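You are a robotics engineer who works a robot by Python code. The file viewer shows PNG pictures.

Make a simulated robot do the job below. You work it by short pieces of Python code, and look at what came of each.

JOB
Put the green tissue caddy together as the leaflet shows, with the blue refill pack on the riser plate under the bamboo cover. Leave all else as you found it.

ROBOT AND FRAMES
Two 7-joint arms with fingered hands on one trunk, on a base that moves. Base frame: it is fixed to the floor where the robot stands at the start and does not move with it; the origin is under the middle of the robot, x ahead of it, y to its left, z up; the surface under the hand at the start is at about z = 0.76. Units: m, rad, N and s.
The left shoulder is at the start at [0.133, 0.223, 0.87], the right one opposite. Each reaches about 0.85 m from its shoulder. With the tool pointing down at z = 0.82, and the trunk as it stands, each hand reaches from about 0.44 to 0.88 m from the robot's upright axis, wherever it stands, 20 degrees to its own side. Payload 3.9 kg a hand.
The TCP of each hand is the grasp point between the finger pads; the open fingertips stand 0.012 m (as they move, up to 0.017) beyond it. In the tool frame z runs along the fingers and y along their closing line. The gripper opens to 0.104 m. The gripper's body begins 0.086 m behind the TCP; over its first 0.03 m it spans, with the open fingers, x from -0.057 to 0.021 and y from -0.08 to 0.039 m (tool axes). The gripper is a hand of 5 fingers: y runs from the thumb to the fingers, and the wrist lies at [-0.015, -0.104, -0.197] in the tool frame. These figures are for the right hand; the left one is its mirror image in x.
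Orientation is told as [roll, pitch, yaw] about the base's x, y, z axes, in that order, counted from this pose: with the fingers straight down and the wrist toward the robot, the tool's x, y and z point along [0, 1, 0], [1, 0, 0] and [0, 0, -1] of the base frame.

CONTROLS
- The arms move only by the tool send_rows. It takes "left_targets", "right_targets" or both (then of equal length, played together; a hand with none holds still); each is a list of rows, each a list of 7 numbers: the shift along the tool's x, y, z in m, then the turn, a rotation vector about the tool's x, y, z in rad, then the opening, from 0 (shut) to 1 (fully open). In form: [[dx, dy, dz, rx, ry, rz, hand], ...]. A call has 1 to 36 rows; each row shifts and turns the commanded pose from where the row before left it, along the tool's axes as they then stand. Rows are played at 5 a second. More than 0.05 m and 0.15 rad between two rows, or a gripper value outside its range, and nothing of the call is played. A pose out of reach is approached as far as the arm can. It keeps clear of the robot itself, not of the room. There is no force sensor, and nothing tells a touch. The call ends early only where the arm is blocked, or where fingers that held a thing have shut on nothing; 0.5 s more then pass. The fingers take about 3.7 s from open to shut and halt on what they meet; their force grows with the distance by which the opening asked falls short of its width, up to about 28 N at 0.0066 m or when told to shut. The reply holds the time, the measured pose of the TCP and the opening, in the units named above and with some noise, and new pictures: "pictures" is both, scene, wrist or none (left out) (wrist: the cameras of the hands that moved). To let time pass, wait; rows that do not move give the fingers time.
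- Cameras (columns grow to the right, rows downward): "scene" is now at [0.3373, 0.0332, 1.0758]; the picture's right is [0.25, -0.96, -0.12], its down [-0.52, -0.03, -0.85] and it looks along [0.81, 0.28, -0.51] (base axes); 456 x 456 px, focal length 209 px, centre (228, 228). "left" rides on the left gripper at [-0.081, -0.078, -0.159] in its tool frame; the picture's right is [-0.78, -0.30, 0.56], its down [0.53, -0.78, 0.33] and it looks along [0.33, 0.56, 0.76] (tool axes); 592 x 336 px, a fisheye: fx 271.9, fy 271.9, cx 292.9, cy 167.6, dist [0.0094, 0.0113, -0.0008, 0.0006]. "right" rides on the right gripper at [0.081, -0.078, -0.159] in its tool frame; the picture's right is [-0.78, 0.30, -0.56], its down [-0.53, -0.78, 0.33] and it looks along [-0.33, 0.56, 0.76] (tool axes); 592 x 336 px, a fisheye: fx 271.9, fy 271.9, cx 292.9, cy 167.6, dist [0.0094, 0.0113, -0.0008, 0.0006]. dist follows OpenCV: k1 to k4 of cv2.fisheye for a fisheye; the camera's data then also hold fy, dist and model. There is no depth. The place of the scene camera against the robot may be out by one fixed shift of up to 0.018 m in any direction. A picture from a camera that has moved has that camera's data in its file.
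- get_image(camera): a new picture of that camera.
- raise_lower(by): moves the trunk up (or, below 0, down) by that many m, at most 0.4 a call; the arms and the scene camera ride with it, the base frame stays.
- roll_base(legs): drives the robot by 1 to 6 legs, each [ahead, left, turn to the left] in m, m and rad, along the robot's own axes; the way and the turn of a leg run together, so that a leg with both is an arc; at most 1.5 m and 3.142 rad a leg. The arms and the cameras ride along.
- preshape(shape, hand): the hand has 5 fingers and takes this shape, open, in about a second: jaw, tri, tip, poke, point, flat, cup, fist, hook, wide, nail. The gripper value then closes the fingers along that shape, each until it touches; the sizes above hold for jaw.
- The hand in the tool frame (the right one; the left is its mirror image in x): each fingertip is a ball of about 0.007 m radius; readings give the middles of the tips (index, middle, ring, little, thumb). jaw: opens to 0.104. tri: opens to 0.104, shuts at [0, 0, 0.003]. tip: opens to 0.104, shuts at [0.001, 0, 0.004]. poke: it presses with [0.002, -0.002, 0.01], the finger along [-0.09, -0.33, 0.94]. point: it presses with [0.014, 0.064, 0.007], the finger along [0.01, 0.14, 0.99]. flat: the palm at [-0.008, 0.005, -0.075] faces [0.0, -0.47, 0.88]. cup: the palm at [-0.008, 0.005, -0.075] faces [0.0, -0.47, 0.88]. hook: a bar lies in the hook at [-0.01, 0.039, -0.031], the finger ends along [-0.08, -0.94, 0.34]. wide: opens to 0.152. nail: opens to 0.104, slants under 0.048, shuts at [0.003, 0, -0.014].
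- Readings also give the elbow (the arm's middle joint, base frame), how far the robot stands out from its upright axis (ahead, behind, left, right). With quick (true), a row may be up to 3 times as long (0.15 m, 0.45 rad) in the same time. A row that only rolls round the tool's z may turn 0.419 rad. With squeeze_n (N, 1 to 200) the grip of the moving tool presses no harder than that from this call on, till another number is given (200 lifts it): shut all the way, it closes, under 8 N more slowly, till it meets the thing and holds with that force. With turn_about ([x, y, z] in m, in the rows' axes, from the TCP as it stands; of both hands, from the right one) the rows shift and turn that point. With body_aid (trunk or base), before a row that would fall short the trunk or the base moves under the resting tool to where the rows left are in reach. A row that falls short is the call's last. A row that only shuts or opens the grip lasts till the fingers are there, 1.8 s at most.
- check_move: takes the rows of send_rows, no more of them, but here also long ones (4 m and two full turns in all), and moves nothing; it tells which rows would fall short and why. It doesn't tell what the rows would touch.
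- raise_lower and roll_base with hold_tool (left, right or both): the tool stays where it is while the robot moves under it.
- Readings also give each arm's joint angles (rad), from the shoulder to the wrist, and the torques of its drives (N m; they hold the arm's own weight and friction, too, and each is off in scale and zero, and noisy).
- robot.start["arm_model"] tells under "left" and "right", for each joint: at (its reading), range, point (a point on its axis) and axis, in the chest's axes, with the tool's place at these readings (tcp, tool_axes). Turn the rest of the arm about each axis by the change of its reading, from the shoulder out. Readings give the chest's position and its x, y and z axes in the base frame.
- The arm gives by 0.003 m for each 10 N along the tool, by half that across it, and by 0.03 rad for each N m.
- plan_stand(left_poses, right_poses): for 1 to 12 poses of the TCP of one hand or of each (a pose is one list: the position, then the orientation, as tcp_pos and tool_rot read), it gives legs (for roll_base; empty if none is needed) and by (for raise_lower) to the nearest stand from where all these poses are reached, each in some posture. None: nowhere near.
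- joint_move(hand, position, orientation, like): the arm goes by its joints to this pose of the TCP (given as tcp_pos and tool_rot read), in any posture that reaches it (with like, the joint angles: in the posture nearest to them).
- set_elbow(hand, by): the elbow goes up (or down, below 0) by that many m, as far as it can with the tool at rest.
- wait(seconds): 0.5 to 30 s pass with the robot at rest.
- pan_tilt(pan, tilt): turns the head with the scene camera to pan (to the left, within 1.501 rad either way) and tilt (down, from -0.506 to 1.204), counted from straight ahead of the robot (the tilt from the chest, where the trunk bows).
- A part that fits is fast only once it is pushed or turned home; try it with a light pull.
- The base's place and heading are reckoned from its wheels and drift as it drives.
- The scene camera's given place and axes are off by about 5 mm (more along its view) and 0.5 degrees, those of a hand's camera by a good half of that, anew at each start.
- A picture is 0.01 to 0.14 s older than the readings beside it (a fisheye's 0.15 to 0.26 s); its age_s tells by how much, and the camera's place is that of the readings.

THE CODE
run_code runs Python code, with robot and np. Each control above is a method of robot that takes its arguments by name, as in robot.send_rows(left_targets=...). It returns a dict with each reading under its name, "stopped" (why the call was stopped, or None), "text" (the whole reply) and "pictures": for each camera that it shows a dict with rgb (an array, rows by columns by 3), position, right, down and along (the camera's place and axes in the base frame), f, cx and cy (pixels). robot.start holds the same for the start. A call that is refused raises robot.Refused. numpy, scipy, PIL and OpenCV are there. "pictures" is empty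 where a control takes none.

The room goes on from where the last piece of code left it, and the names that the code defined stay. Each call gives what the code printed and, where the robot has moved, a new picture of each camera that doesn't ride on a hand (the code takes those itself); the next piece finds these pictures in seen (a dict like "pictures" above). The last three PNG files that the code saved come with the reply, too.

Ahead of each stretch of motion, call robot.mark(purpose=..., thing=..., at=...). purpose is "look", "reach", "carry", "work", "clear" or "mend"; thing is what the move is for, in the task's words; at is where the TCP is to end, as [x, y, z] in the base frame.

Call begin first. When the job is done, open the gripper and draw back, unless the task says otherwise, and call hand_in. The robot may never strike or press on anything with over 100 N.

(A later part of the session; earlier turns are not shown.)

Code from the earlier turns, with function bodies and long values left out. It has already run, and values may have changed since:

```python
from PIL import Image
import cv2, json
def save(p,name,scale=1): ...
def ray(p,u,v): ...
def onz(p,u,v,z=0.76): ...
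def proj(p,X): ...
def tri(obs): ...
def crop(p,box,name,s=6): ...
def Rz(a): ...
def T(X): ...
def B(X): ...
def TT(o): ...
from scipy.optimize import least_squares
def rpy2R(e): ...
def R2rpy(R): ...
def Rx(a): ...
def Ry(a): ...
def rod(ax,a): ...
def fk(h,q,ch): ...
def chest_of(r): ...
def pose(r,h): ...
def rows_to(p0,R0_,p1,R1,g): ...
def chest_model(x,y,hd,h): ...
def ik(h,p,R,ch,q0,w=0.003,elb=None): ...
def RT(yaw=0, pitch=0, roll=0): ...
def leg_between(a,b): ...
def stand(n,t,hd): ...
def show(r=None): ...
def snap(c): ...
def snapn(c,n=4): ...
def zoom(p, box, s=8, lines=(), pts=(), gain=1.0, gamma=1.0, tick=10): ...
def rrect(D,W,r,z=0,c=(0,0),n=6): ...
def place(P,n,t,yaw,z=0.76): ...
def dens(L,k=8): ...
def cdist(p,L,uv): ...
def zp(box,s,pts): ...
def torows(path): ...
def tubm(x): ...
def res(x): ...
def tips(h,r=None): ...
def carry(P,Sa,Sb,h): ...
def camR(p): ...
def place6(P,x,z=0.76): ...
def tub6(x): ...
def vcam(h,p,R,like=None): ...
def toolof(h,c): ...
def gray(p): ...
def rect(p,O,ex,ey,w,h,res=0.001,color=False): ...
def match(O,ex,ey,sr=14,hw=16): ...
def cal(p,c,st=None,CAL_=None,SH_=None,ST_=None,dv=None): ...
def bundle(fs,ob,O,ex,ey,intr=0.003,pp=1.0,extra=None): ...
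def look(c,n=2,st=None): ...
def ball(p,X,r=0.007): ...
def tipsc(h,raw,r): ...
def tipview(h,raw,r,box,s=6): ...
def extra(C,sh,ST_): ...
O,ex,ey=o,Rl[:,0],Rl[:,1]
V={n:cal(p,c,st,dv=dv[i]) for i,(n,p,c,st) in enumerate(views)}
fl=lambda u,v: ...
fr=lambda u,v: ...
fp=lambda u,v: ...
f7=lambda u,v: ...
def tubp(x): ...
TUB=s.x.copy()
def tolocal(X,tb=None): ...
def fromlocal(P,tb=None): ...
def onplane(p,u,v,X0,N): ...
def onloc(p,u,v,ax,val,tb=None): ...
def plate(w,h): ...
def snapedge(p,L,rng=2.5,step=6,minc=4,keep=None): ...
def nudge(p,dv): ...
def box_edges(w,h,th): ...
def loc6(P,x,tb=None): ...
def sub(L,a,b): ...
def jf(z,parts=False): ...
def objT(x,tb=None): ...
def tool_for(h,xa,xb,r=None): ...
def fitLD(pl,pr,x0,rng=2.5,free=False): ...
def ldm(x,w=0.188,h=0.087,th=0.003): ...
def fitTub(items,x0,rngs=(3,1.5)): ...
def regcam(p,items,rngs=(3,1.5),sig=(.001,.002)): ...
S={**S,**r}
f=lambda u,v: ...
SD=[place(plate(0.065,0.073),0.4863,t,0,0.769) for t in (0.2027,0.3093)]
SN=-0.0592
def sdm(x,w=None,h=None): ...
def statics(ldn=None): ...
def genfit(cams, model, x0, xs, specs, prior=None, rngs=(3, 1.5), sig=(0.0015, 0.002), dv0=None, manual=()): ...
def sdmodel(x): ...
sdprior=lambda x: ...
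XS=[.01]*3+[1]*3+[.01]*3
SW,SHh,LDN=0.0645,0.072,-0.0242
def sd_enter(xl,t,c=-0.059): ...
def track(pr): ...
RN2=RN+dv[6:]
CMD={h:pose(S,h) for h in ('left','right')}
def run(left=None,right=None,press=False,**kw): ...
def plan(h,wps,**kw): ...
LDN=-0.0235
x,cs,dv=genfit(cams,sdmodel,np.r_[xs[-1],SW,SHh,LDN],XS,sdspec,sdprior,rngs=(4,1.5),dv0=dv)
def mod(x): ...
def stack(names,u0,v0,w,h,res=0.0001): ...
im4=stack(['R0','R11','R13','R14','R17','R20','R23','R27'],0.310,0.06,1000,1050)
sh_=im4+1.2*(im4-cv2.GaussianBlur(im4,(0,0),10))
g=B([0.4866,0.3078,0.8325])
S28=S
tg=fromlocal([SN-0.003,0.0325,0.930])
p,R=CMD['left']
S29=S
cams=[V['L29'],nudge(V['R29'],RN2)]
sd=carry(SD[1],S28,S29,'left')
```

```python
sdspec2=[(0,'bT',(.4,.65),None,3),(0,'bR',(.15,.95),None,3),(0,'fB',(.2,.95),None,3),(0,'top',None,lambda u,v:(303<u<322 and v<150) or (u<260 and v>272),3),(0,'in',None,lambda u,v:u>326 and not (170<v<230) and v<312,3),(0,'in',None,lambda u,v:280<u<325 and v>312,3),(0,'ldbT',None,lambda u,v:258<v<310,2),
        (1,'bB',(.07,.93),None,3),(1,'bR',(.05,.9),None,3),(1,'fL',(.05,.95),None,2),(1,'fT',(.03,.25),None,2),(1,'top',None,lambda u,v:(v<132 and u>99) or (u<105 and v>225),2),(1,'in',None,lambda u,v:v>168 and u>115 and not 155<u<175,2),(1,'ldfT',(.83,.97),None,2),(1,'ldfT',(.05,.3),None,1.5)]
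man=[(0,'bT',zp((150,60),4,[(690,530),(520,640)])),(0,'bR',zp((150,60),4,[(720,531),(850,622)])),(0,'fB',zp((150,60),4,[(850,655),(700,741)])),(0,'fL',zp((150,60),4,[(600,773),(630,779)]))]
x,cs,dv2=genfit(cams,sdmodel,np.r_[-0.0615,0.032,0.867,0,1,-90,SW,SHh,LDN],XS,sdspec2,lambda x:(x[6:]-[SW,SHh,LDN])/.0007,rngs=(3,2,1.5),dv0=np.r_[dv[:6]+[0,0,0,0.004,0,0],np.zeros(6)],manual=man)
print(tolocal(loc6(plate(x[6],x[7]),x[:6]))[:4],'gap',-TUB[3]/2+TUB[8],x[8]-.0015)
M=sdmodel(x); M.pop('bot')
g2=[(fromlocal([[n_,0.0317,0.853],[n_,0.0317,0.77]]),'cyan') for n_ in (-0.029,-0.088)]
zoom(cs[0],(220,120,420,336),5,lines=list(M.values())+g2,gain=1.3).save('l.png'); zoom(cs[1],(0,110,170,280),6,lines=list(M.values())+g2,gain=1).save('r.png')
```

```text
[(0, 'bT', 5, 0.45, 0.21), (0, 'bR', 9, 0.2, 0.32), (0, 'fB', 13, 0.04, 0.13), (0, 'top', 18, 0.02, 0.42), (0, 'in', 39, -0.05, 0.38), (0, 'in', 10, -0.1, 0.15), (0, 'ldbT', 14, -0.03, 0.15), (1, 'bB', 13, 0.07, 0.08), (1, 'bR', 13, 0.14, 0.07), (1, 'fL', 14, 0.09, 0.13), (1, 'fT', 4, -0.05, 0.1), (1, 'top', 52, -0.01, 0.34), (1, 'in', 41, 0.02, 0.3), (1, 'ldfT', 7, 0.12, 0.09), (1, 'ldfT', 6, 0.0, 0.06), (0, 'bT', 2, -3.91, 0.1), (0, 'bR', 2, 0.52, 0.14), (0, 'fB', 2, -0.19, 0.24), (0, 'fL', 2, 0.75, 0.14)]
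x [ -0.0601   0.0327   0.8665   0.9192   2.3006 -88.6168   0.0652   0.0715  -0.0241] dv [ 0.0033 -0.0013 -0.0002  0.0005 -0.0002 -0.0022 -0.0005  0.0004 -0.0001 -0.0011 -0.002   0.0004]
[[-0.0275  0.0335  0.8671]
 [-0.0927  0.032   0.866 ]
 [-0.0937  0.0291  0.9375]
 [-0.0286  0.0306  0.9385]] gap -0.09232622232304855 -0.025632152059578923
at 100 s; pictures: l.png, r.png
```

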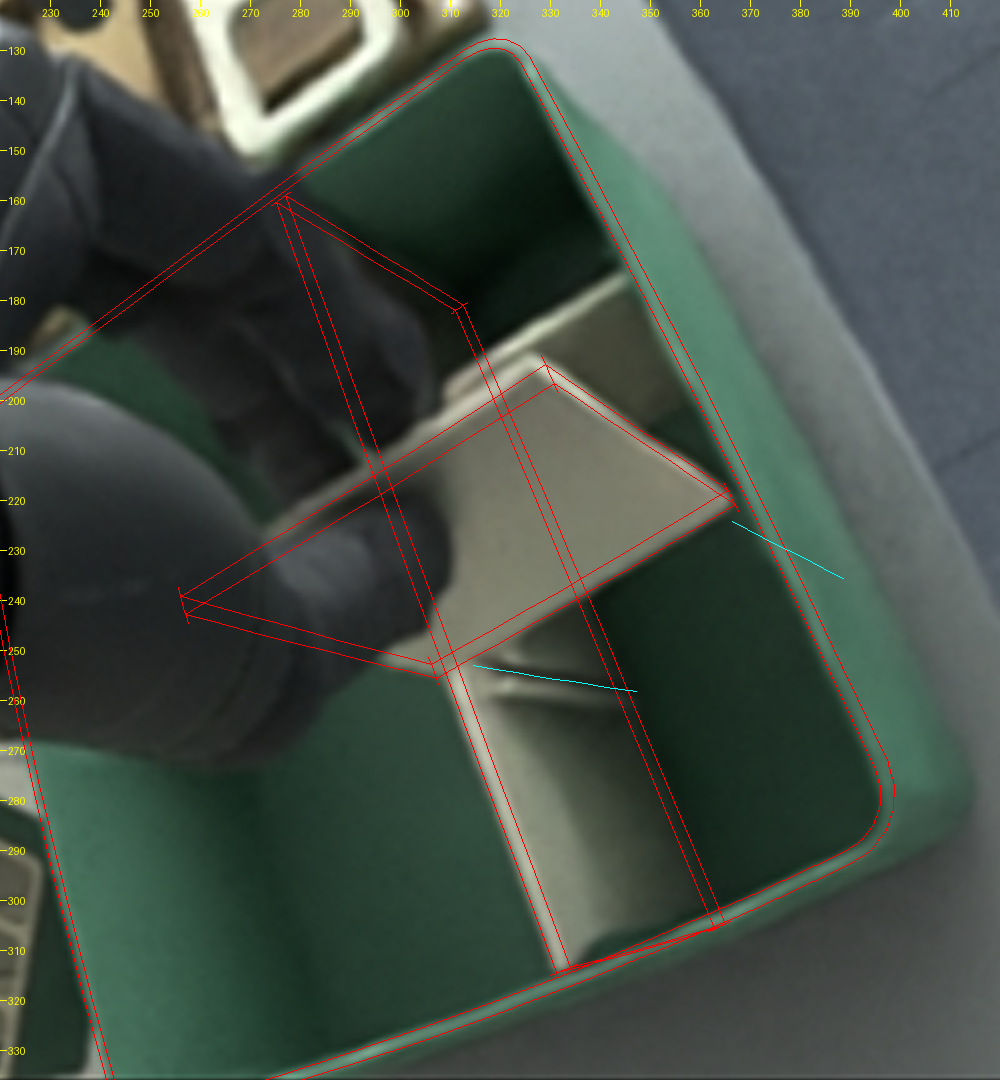

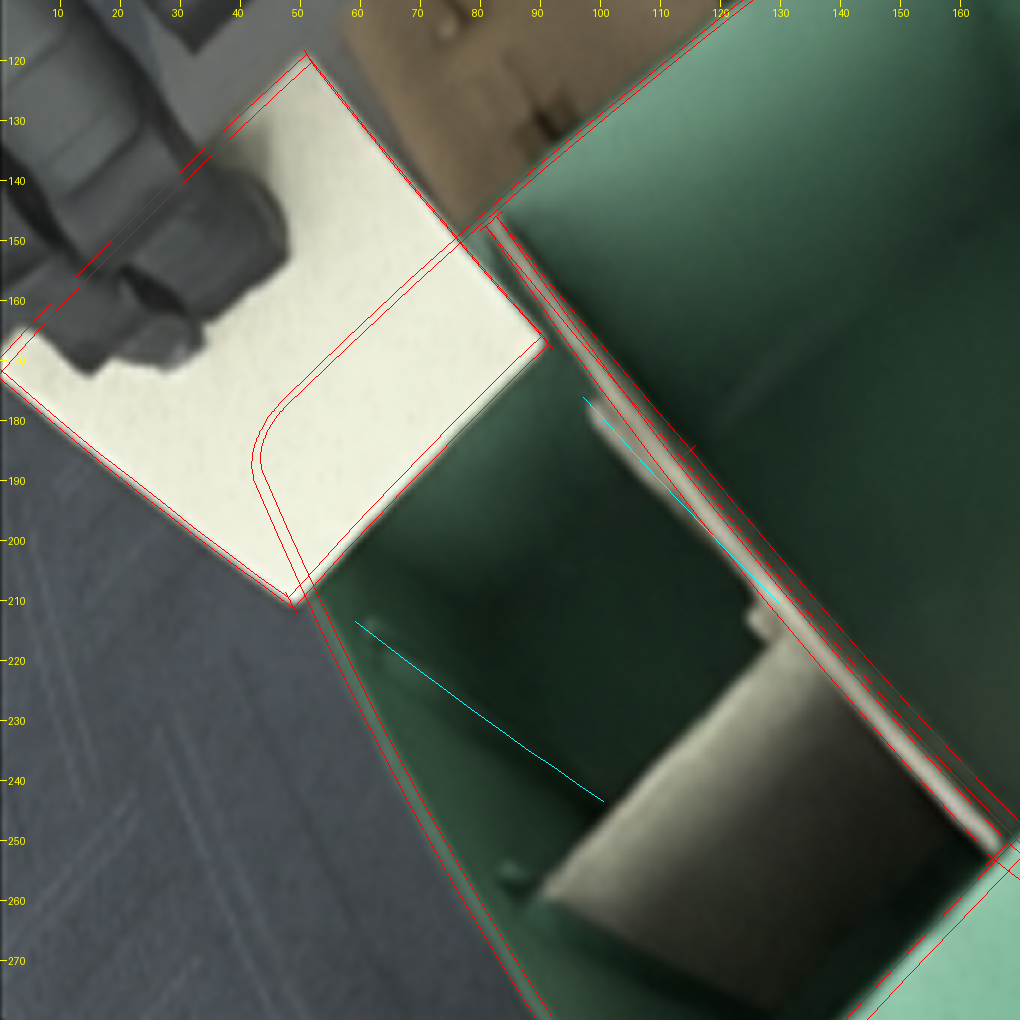

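```python
man[0]=(0,'bT',np.linspace(*man[0][2],8))
x,cs,dv2=genfit(cams,sdmodel,x,XS,sdspec2[1:],lambda x:(x[6:]-[SW,SHh,LDN])/.0007,rngs=(2,1.5),dv0=dv2,manual=man)
print(tolocal(loc6(plate(x[6],x[7]),x[:6]))[:4])
assert abs(x[1]-0.032)<0.003 and abs(x[2]-0.8665)<0.003
def sd_enter(xl,t,c=-0.059):
    xs=[[c-.0035,t,0.860,-5,0,-90],[c-.003,t,0.8535,-6,0,-90],[c+.002,t,0.8535,-6,0,-90],[c+.002,t,0.850,-0.5,0,-90],[c+.0015,t,0.848,0,0,-90]]
    return run(left=plan('left',[(*tool_for('left',xl,np.array(v)),0,0.004,1.3) for v in xs],wrot=0.045,sm=1)),np.array(xs[-1])
ok,xt=sd_enter(x[:6],0.0317)
V['L30']=look('left',2);V['R30']=look('right',2);S30=S
cams=[V['L30'],nudge(V['R30'],RN2)]; track(cams[1])
x,cs,dv2=genfit(cams,sdmodel,np.r_[xt,SW,SHh,LDN],XS,sdspec2,lambda x:(x[6:]-[SW,SHh,LDN])/.0007,rngs=(3,1.5),dv0=dv2)
print(tolocal(loc6(plate(x[6],x[7]),x[:6]))[:4],'gap',-TUB[3]/2+TUB[8],x[8]-.0015)
M=sdmodel(x); M.pop('bot')
zoom(cs[0],(250,150,420,320),6,lines=[M['bT'],M['fB']],gain=1.5,gamma=.9).save('l.png'); zoom(cs[1],(0,110,170,280),6,lines=[M['fT'],M['bB']],gain=1.2,gamma=.8).save('r.png')
```

```text
[(0, 'bR', 10, 0.13, 0.27), (0, 'fB', 13, 0.1, 0.13), (0, 'top', 18, 0.02, 0.42), (0, 'in', 39, -0.05, 0.37), (0, 'in', 10, -0.11, 0.14), (0, 'ldbT', 14, -0.01, 0.15), (1, 'bB', 13, -0.02, 0.12), (1, 'bR', 13, 0.11, 0.12), (1, 'fL', 14, 0.07, 0.12), (1, 'fT', 4, 0.15, 0.13), (1, 'top', 51, -0.0, 0.31), (1, 'in', 41, 0.01, 0.29), (1, 'ldfT', 7, 0.11, 0.09), (1, 'ldfT', 6, -0.03, 0.06), (0, 'bT', 8, -0.01, 0.05), (0, 'bR', 2, 0.44, 0.26), (0, 'fB', 2, -0.13, 0.23), (0, 'fL', 2, 0.55, 0.31)]
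x [ -0.06     0.0328   0.8668   0.6138   4.2489 -88.7112   0.0648   0.0725  -0.0241] dv [ 0.0032 -0.0013 -0.0002  0.0006 -0.0005 -0.002  -0.0004  0.0004 -0.0003 -0.0008 -0.001   0.0002]
[[-0.0276  0.0335  0.8671]
 [-0.0924  0.032   0.8664]
 [-0.093   0.0267  0.9387]
 [-0.0282  0.0281  0.9394]]
t 102.8 stopped None
left tcp(T) [ 0.43   -0.002   0.9114] rpy(T) [ -0.74  -4.53 -91.54] w 0.0052 q [1.215, 0.33, -1.208, 1.204, 1.707, -1.166, -0.901] elb [0.2248 0.3199 1.0873]
right tcp(T) [ 0.5434 -0.1983  0.8749] rpy(T) [35.29  0.23 19.84] w 0.0817 q [1.014, 0.475, -0.677, 0.763, 1.559, -1.103, -0.276] elb [ 0.1828 -0.3553  1.0481]
base [-0.091   0.0087] 0.36 trunk [-0.312, 0.08] out [0.716, 0.359, 0.389, 0.438]
left meas-cmd mm [-0.8 -0.9  0.1] deg [0.09 0.18 0.03]
tub [ 0.4912 -0.0368  0.6058] [(24, 0.17, 0.32), (27, 0.03, 0.31)]
[(0, 'bT', 5, -0.02, 0.23), (0, 'bR', 4, 0.72, 0.07), (0, 'fB', 13, 0.05, 0.21), (0, 'top', 18, -0.17, 0.37), (0, 'in', 38, 0.04, 0.28), (0, 'in', 10, -0.24, 0.23), (0, 'ldbT', 14, -0.14, 0.18), (1, 'bB', 12, -0.05, 0.11), (1, 'bR', 13, 0.16, 0.12), (1, 'fL', 13, 0.01, 0.12), (1, 'fT', 4, 0.15, 0.07), (1, 'top', 55, 0.0, 0.31), (1, 'in', 41, 0.02, 0.29), (1, 'ldfT', 7, 0.06, 0.09), (1, 'ldfT', 5, 0.91, 0.35)]
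x [ -0.0577   0.0322   0.849   -0.5142  -0.2933 -89.2917   0.0646   0.0725  -0.0239] dv [ 0.0049 -0.0001  0.0011 -0.0016 -0.0002 -0.0004 -0.      0.0005  0.0001 -0.0019 -0.0005 -0.0003]
[[-0.0254  0.0326  0.8487]
 [-0.09    0.0319  0.8492]
 [-0.0894  0.0322  0.9217]
 [-0.0248  0.033   0.9211]] gap -0.09232622232304855 -0.025406904453289695
at 103 s; pictures: scene, l.png, r.png
```

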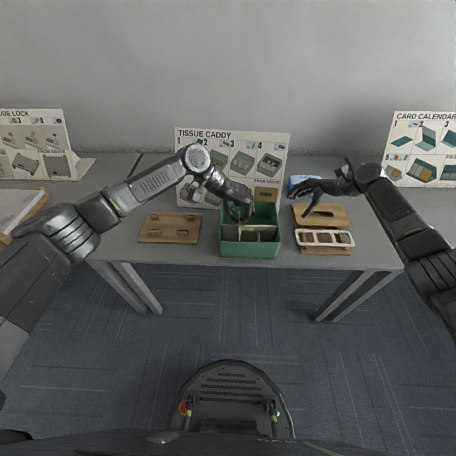

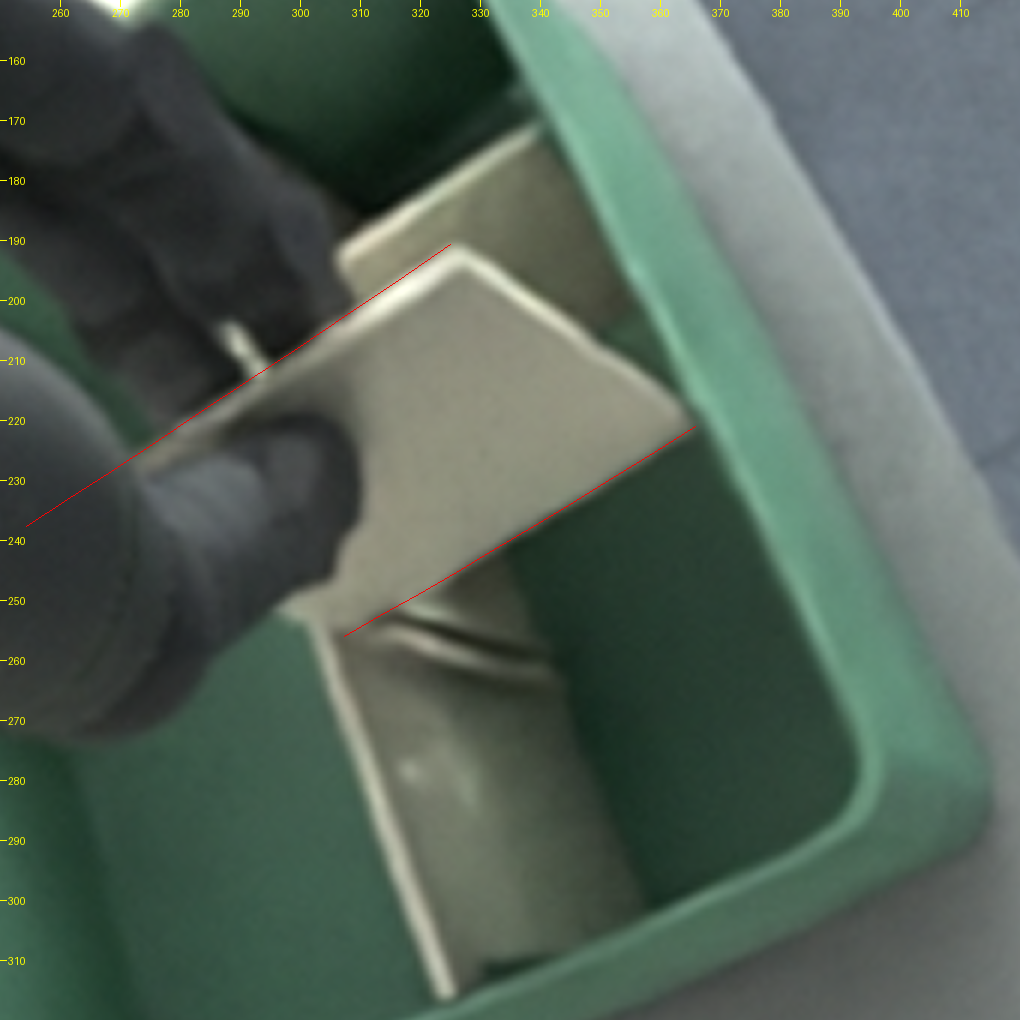

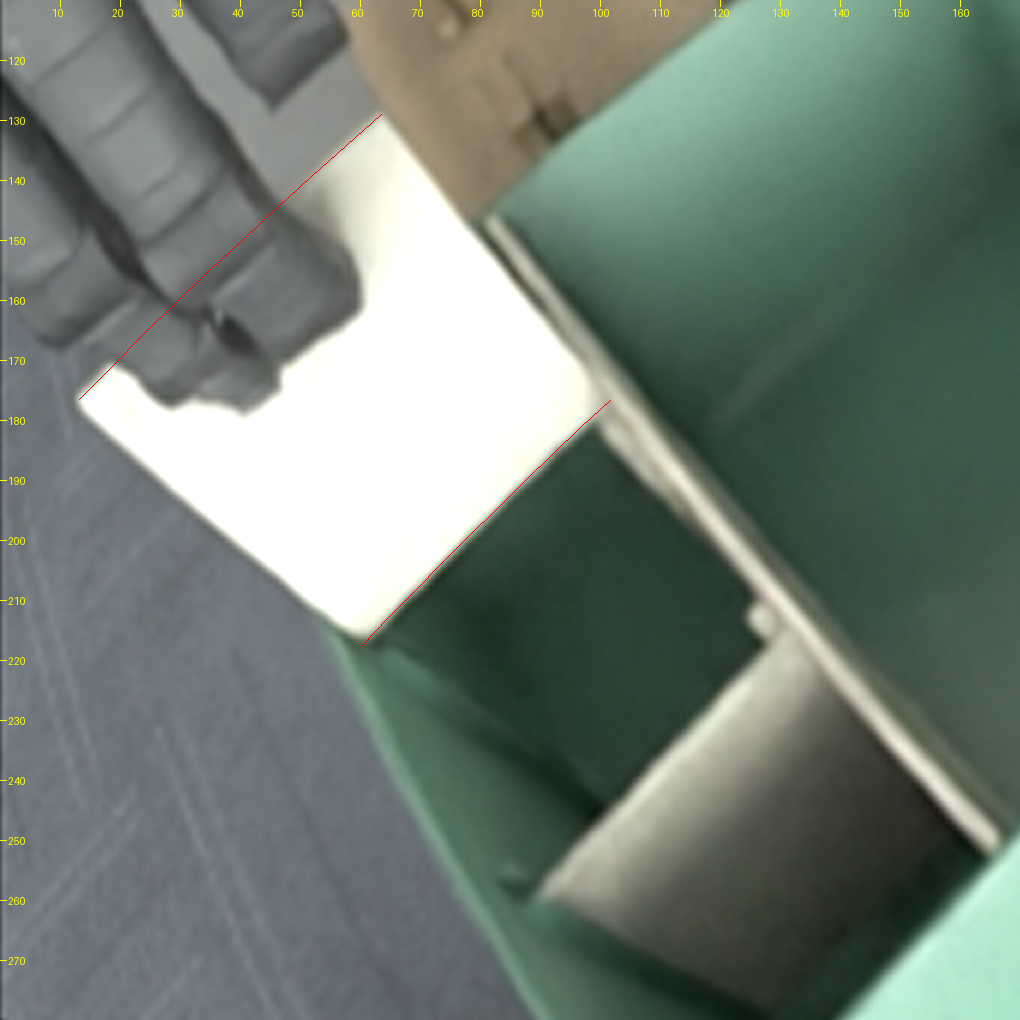

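```python
xl=x[:6]; xs=[[-0.0582,0.0317,0.848,0,0,-90],[-0.0582,0.0317,0.836,0,0,-90]]
run(left=plan('left',[(*tool_for('left',xl,np.array(v)),0,0.003,1.) for v in xs],wrot=0.03,sm=1))
V['L31']=look('left',1);V['R31']=look('right',1);S31=S
cams=[V['L31'],nudge(V['R31'],RN2)]; track(cams[1])
x,cs,dv2=genfit(cams,sdmodel,np.r_[xs[-1],SW,SHh,LDN],XS,sdspec2[:-1],lambda x:(x[6:]-[SW,SHh,LDN])/.0007,rngs=(4,1.5),dv0=dv2)
print(tolocal(loc6(plate(x[6],x[7]),x[:6]))[:4])
M=sdmodel(x)
Image.fromarray(np.hstack([np.array(zoom(cs[0],(270,170,390,290),5,lines=[M['bT'],M['fB']],gain=1.5,gamma=.9)),np.array(zoom(cs[1],(10,125,130,245),5,lines=[M['fT'],M['bB']],gain=1.1,gamma=.8))])).save('s.png')
good=np.abs(x[:3]-xs[-1][:3]).max()<0.0017 and np.abs(x[3:6]-xs[-1][3:]).max()<1.8 and abs(pose(S,'left')[0][2]-CMD['left'][0][2])<0.0012
print('good',good)
if good:
    xl=x[:6]; tq=S['left_joint torques']
    run(left=plan('left',[(*tool_for('left',xl,np.array([-0.0588,0.0317,0.778,0,0,-90])),0,0.012),(*tool_for('left',xl,np.array([-0.0588,0.0317,0.7645,0,0,-90])),0,0.004)],sm=1.5),press=True)
    print(tq,S['left_joint torques'],S['left_fingertips'],'drop',S31['left_tcp_pos'][2]-S['left_tcp_pos'][2])
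    V['L32']=look('left',1);V['R32']=look('right',1)
    M=sdm(np.array([-0.0588,0.0317,0.769,0,0,-90]))
    zoom(nudge(V['L32'],dv2[:6]),(170,100,420,336),4,lines=[M[k] for k in ('fT','fB')],gain=1.5,gamma=.9).save('l.png'); zoom(nudge(V['R32'],RN2),(0,120,200,320),5,lines=[M[k] for k in ('fT','bB')],gain=1.1,gamma=.8).save('r.png')
```

```text
t 104.4 stopped None
left tcp(T) [ 0.4293 -0.003   0.8974] rpy(T) [ -0.29  -4.41 -92.06] w 0.0052 q [1.196, 0.325, -1.211, 1.194, 1.696, -1.152, -0.925] elb [0.2214 0.3146 1.0829]
right tcp(T) [ 0.5434 -0.1985  0.875 ] rpy(T) [35.01  0.17 19.9 ] w 0.0817 q [1.014, 0.475, -0.677, 0.763, 1.559, -1.103, -0.276] elb [ 0.1828 -0.3553  1.0481]
base [-0.091   0.0087] 0.36 trunk [-0.312, 0.08] out [0.716, 0.359, 0.387, 0.438]
left meas-cmd mm [ 0.3 -0.2 -1. ] deg [-0.2   0.05  0.23]
tub [ 0.4913 -0.037   0.6318] [(25, 0.13, 0.33), (27, 0.02, 0.34)]
[(0, 'bT', 5, -0.03, 0.27), (0, 'bR', 10, 0.44, 0.38), (0, 'fB', 12, 0.05, 0.26), (0, 'top', 15, 0.04, 0.64), (0, 'in', 35, -0.05, 0.33), (0, 'in', 9, -0.14, 0.13), (0, 'ldbT', 13, 0.0, 0.12), (1, 'bB', 12, -0.04, 0.19), (1, 'bR', 11, 0.41, 0.2), (1, 'fL', 12, -0.02, 0.42), (1, 'fT', 4, 0.19, 0.38), (1, 'top', 52, 0.02, 0.35), (1, 'in', 41, 0.02, 0.33), (1, 'ldfT', 7, 0.07, 0.12)]
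x [ -0.0586   0.0316   0.8361   0.2175   0.8707 -89.8096   0.0647   0.0724  -0.0241] dv [ 0.0035 -0.0019  0.0006 -0.0005 -0.0005  0.0004 -0.0003  0.0004 -0.0002 -0.0008 -0.0013  0.0008]
[[-0.0262  0.0317  0.8363]
 [-0.0909  0.0315  0.836 ]
 [-0.0912  0.0304  0.9084]
 [-0.0265  0.0306  0.9086]]
good True
t 106.7 stopped None
left tcp(T) [ 0.4289 -0.0024  0.8282] rpy(T) [ -0.29  -4.98 -92.17] w 0.0052 q [1.086, 0.278, -1.206, 1.068, 1.676, -1.087, -1.07] elb [0.2104 0.3012 1.0478]
right tcp(T) [ 0.5429 -0.1984  0.8752] rpy(T) [35.07  0.17 19.84] w 0.0817 q [1.014, 0.475, -0.677, 0.759, 1.559, -1.103, -0.276] elb [ 0.1828 -0.3553  1.0481]
base [-0.091   0.0087] 0.36 trunk [-0.312, 0.08] out [0.716, 0.36, 0.373, 0.438]
left meas-cmd mm [-0.4 -0.5  2.5] deg [ 0.3  -0.19  0.08]
[15.98, -0.32, 6.6, 3.19, 0.38, 0.67, -0.04] [14.04, -1.0, 4.56, 2.09, 0.14, 0.26, -0.14] [[-0.0078, 0.0077, 0.003], [0.0094, 0.0066, 0.002], [0.0251, -0.0039, -0.066], [0.0367, -0.0051, -0.0696], [-0.0003, -0.005, 0.0018]] drop 0.06919999999999993
at 107 s; pictures: scene, s.png, l.png, r.png
```

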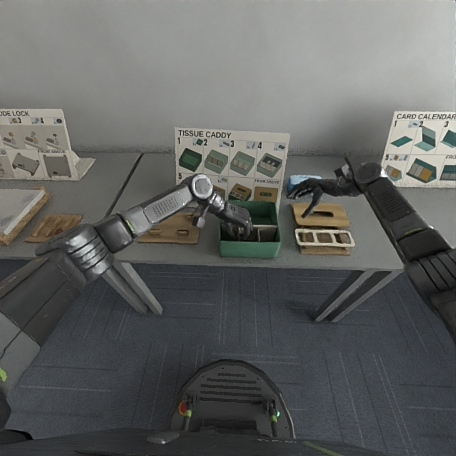

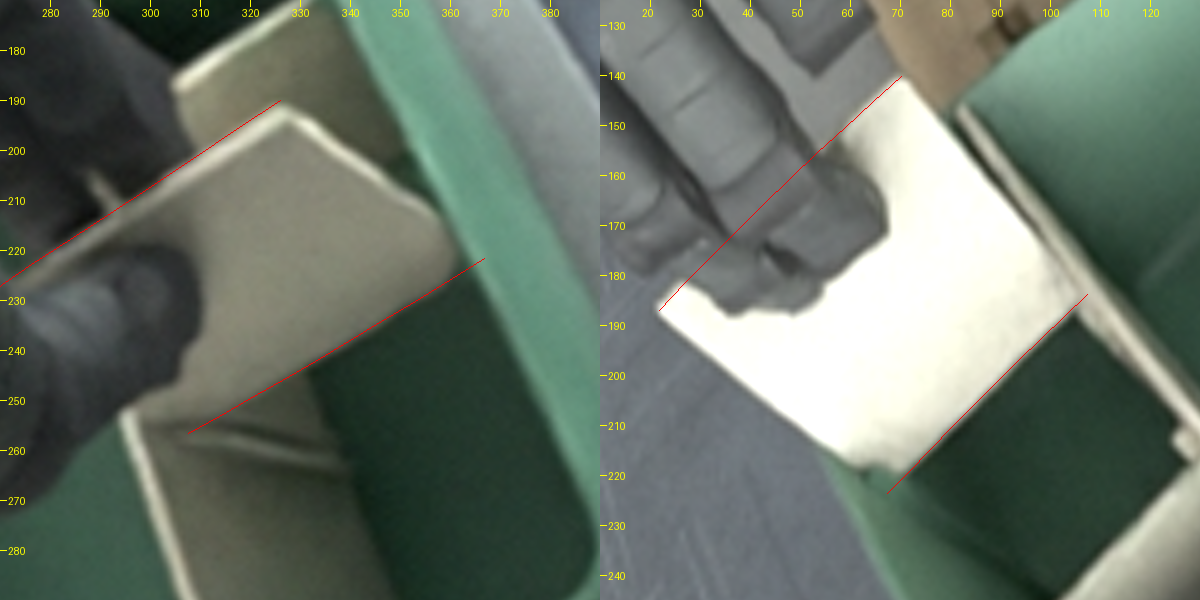

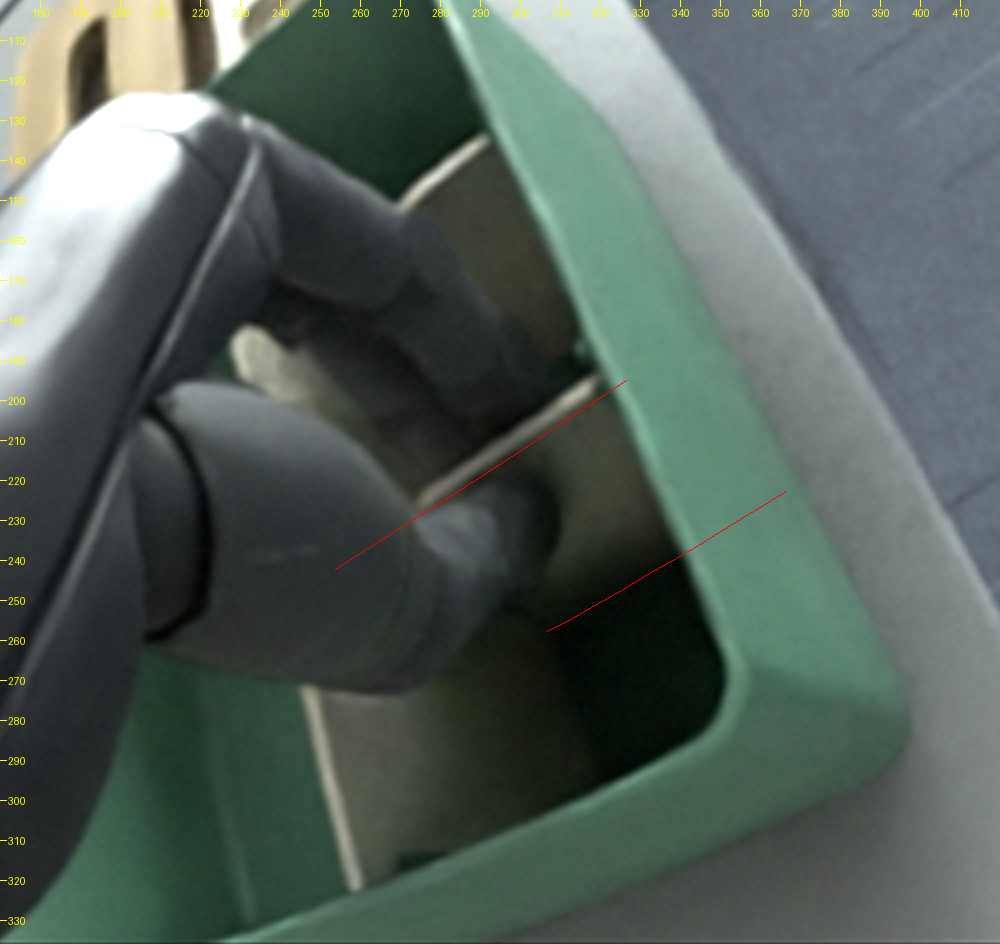

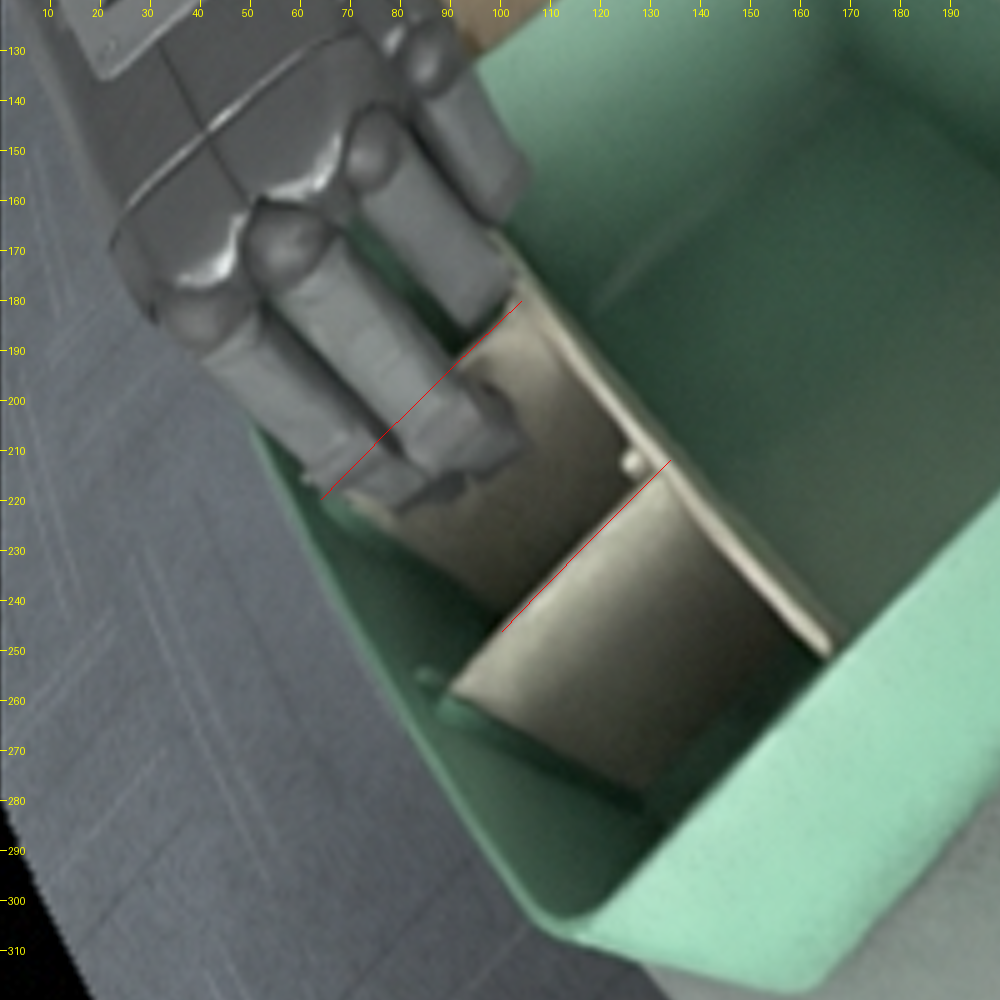

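```python
robot.mark(purpose='clear',thing='second short divider',at=B([0.44,0.01,0.93]).tolist())
p,R=CMD['left']
run(left=plan('left',[(p+[0,0,0.003],R,0.06,0.006),(p+[0,0,0.004],R,0.2,1),(p+[0,0,0.06],R,0.25,0.025),(B([0.44,0.01,0.93]),RT(-88),0.33,0.03)],sm=1.5))
V['L33']=look('left',3);V['R33']=look('right',2);S33=S
save(V['L33'],'l.png',2); zoom(nudge(V['R33'],RN2),(0,80,270,320),4,gain=1.2,gamma=.9).save('r.png')
f5=lambda u,v:(V['L5'],440+u/8,v/8); f4=lambda u,v:(V['R4'],60+u/6,60+v/6); f3=lambda u,v:(V['R3'],u/8,20+v/8)
print('h1',TT([f5(535,360),f4(1042,676),f3(772,418)]),'h2',TT([f4(1122,738),f3(895,455)]))
def rism(x,P=None):
    n,t,z,r,pi,y,D,W,rc,hs,hd,hw=x
    g=lambda Q:place6(Q,[n,t,z,r,pi,y],0)
    return dict(out=g(rrect(D,W,rc)),h1=g(rrect(hd,hw,.007,c=(0,hs))),h2=g(rrect(hd,hw,.007,c=(0,-hs))))
o=[(V['L5'],'out',zp((440,0),8,[(143,400),(300,293),(550,145),(250,500),(400,620),(470,643),(600,578),(720,497)])),(V['L5'],'h1',zp((440,0),8,[(428,356),(470,315),(520,293),(590,330),(640,373),(600,408),(545,427),(480,396)])),
   (V['R4'],'out',zp((60,60),6,[(985,527),(1100,595),(1220,685),(1257,740),(1222,820),(1165,897),(1080,852),(950,752),(875,670),(920,595)])),(V['R4'],'h1',zp((60,60),6,[(1035,636),(1072,672),(1045,718),(1010,685)])),(V['R4'],'h2',zp((60,60),6,[(1120,696),(1154,735),(1122,780),(1090,740)])),
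   (V['R3'],'out',zp((0,20),8,[(690,275),(850,315),(1050,380),(1088,415),(1050,520),(620,365)]))]
s=least_squares(lambda x:np.concatenate([cdist(p,rism(np.r_[x[:3],0,0,x[3:]])[k],uv) for p,k,uv in o]),[.975,.045,.775,-5,.11,.185,.012,.0245,.038,.027],x_scale=[.01]*3+[1]+[.01]*6); print(s.x,s.fun.std())
RIS=np.r_[s.x[:3],0,0,s.x[3:]]
print('wall/table back',T(onz(*f5(350,215),0.762)),T(onz(*f4(900,425),0.762)),'leaf top',T(O),T(O+ex*0.42), 'foot',T(onz(V['L5'],972/2,356/2,.764)),T(onz(V['L6'],919/2,122/2,.764)) if 'L6' in V else '')
print('front edge',[T(onz(V['L8'],u/2,v/2,.762)) for u,v in [(560,600),(800,468),(1100,258)]])
```

```text
t 109.5 stopped None
left tcp(T) [0.4403 0.0093 0.9313] rpy(T) [  0.06   0.   -88.05] w 0.034 q [1.274, 0.337, -1.223, 1.225, 1.644, -1.201, -0.784] elb [0.2274 0.3225 1.1062]
right tcp(T) [ 0.5435 -0.1984  0.8749] rpy(T) [35.07  0.23 19.9 ] w 0.0817 q [1.014, 0.475, -0.677, 0.763, 1.559, -1.103, -0.274] elb [ 0.1828 -0.3553  1.0481]
base [-0.091   0.0087] 0.36 trunk [-0.312, 0.08] out [0.716, 0.359, 0.391, 0.438]
left meas-cmd mm [ 0.3 -0.7  1.3] deg [ 0.   -0.06 -0.05]
h1 (array([0.9723, 0.0782, 0.7757]), [[-0.5, -0.6], [-0.6, 0.4], [0.4, -0.2]]) h2 (array([0.9686, 0.0291, 0.777 ]), [[-0.1, 0.1], [0.1, -0.1]])
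[ 0.9694  0.0547  0.7757 -4.1739  0.1108  0.1795  0.0169  0.0243  0.041   0.0269] 0.581250704804685
wall/table back [1.0562 0.0534 0.762 ] [1.0548 0.1981 0.762 ] leaf top [0.786  0.2412 1.0269] [ 0.7484 -0.1771  1.027 ] foot [0.8261 0.2418 0.764 ] 
front edge [array([0.3787, 0.0548, 0.762 ]), array([ 0.3815, -0.0811,  0.762 ]), array([ 0.3776, -0.2286,  0.762 ])]
at 109 s; pictures: scene, l.png, r.png
```

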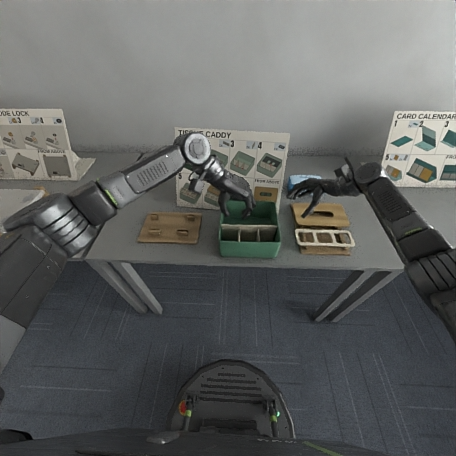

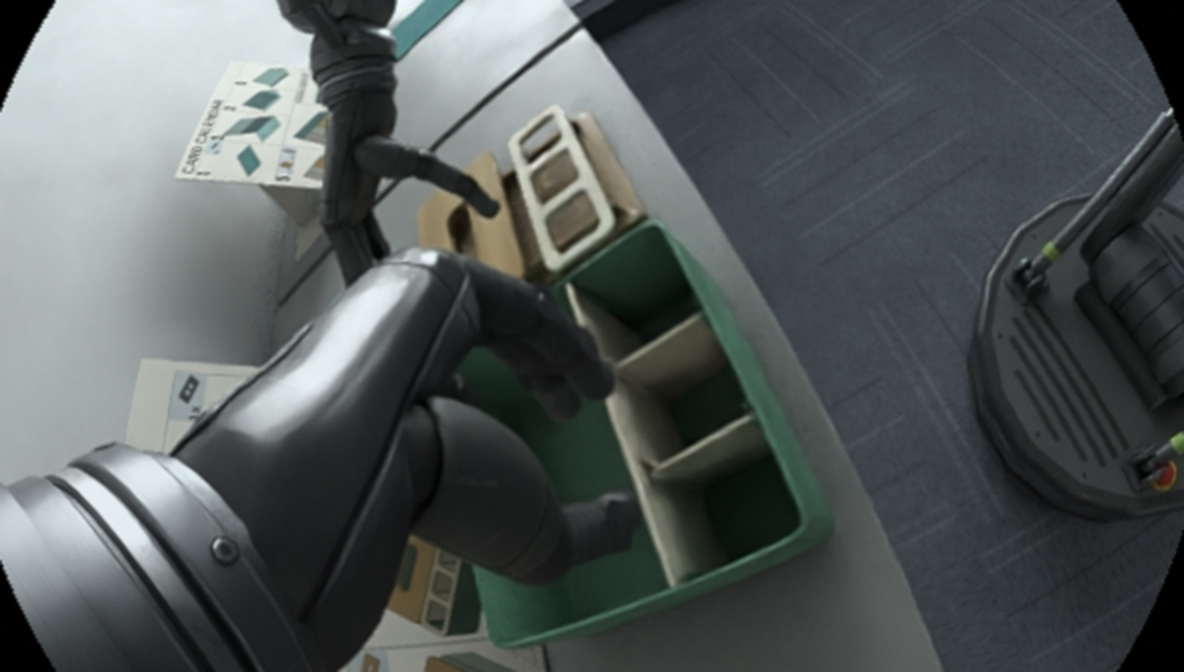

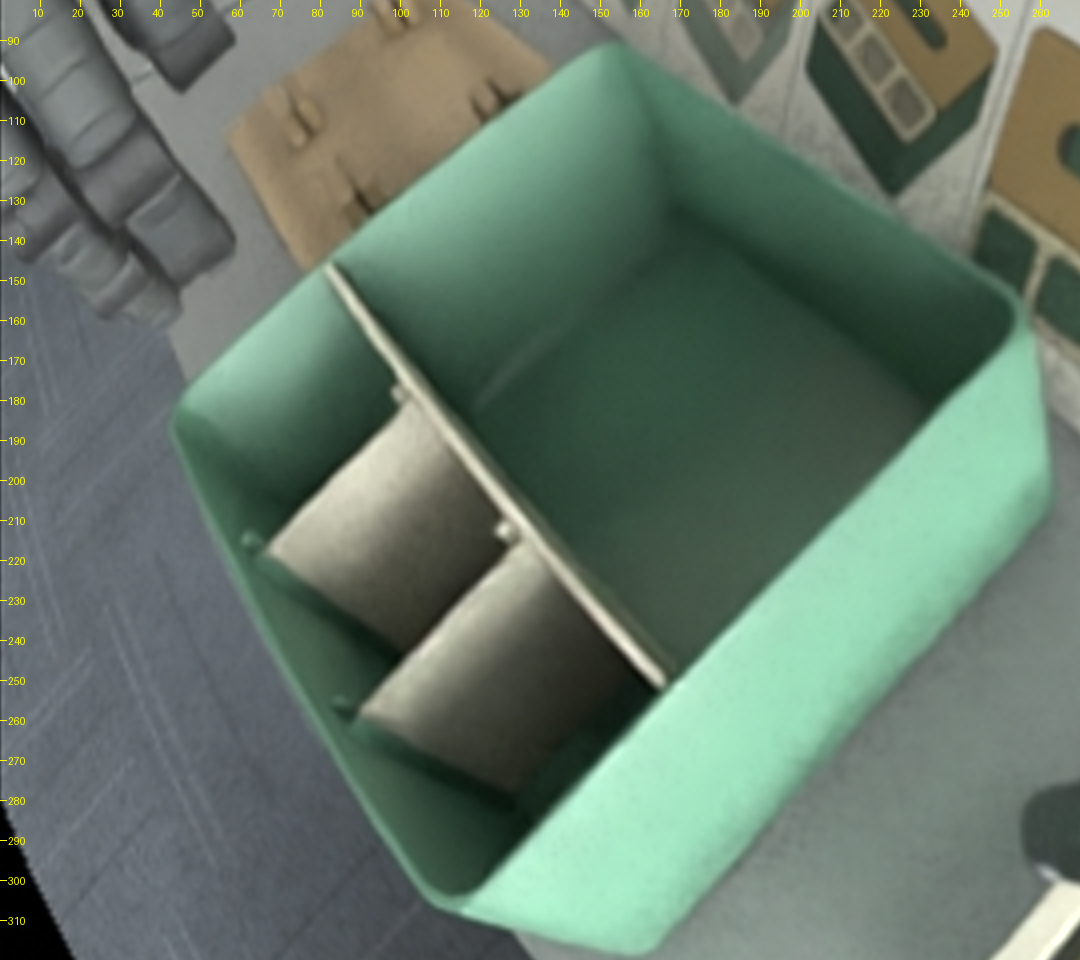

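```python
bx=S['robot x, y, heading']
def RB(P): return np.array([bx[0],bx[1],0])+Rz(bx[2])@np.array(P,float)
def chk(h,poses,g=1):
    p,R=CMD[h]; rows=[]
    for p1,R1 in poses: rows+=rows_to(p,R,p1,R1,g); p,R=p1,R1
    return robot.check_move(**{h+'_targets':rows})['text']
for xx,zz in [(0.0,0.75),(-0.12,0.72),(0.0,0.62),(-0.2,0.7)]:
    Rq=RT(-90,-25)
    ps=[(RB([0.3,0.35,0.8]),Rq),(RB([xx,0.42,zz]),Rq)]+[(RB([xx,0.42-0.01*k,zz]),Rq) for k in range(1,34)]
    t=chk('left',ps); print(xx,zz,t[t.find('('):][:260] if 'short' in t else t,'\n')
```

```text
0.0 0.75 every row is in reach
left fingertips at the last pose, as now bent (base frame): [[-0.119, 0.032, 0.757], [-0.104, 0.039, 0.757], [-0.109, 0.094, 0.797], [-0.1, 0.102, 0.802], [-0.129, 0.077, 0.737]] 

-0.12 0.72 (row 30: the arm would meet the robot's body; short by 0.009 m and 0.0 rad; the last pose is in reach with the trunk moved by -0.3 m; with body_aid the robot looks for a place from which the rows are in reach)
left fingertips at the last pose, as now bent (bas 

0.0 0.62 every row is in reach
left fingertips at the last pose, as now bent (base frame): [[-0.119, 0.033, 0.627], [-0.104, 0.039, 0.627], [-0.108, 0.094, 0.667], [-0.1, 0.102, 0.672], [-0.128, 0.077, 0.607]] 

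-0.2 0.7 (row 29: the arm would meet the robot's body; short by 0.009 m and 0.0 rad; the last pose is in reach with the trunk moved by -0.2 m; with body_aid the robot looks for a place from which the rows are in reach)
left fingertips at the last pose, as now bent (bas
at 109 s; pictures: scene
```

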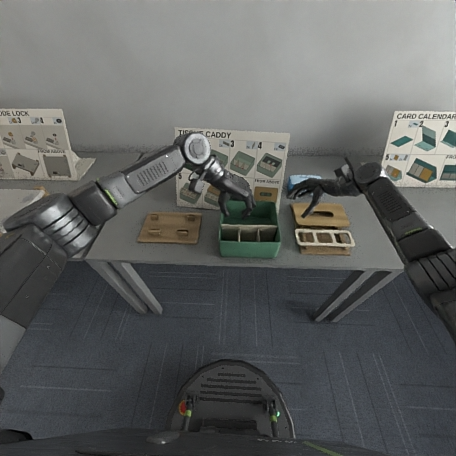

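```python
import re
for zz in (0.6,0.68,0.76,0.84,0.92):
    out=[]
    for xx in (-0.32,-0.25,-0.17,-0.09,0.0,0.06):
        Rq=RT(-90,-35)
        ps=[(RB([0.3,0.35,0.85]),Rq),(RB([0.1,0.48,0.8]),Rq),(RB([xx,0.38,zz]),Rq)]+[(RB([xx,0.38-0.01*k,zz]),Rq) for k in range(1,34)]
        t=chk('left',ps,0.33); m_=re.search(r'\(row (\d+): ([^;]*); short by ([\d.]+)',t)
        out.append((xx,round(0.38-0.01*(int(m_[1])-3)+float(m_[3])-0.035,3),'body' if 'body' in m_[2] else m_[2][:14]) if m_ else (xx,'free'))
    print(zz,out)
```

```text
0.6 [(-0.32, 0.522, 'joint 6, 7 at '), (-0.25, 0.461, 'joint 6, 7 at '), (-0.17, 0.397, 'joint 7 at its'), (-0.09, 'free'), (0.0, 'free'), (0.06, 'free')]
0.68 [(-0.32, 0.467, 'joint 6, 7 at '), (-0.25, 0.396, 'joint 6, 7 at '), (-0.17, 0.109, 'body'), (-0.09, 0.085, 'body'), (0.0, 'free'), (0.06, 'free')]
0.76 [(-0.32, 0.514, 'joint 1, 6 at '), (-0.25, 0.425, 'joint 1, 6 at '), (-0.17, 0.115, 'body'), (-0.09, 0.109, 'body'), (0.0, 0.07, 'body'), (0.06, 'free')]
0.84 [(-0.32, 0.606, 'joint 1, 6 at '), (-0.25, 0.539, 'joint 1, 6 at '), (-0.17, 0.462, 'joint 1, 6 at '), (-0.09, 0.383, 'joint 1, 6 at '), (0.0, 0.124, 'body'), (0.06, 'free')]
0.92 [(-0.32, 0.651, 'joint 1, 6 at '), (-0.25, 0.588, 'joint 1, 6 at '), (-0.17, 0.518, 'joint 1, 6 at '), (-0.09, 0.449, 'joint 1, 6 at '), (0.0, 0.354, 'joint 1, 6 at '), (0.06, 0.133, 'joint 4 at its')]
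at 109 s; pictures: scene
```

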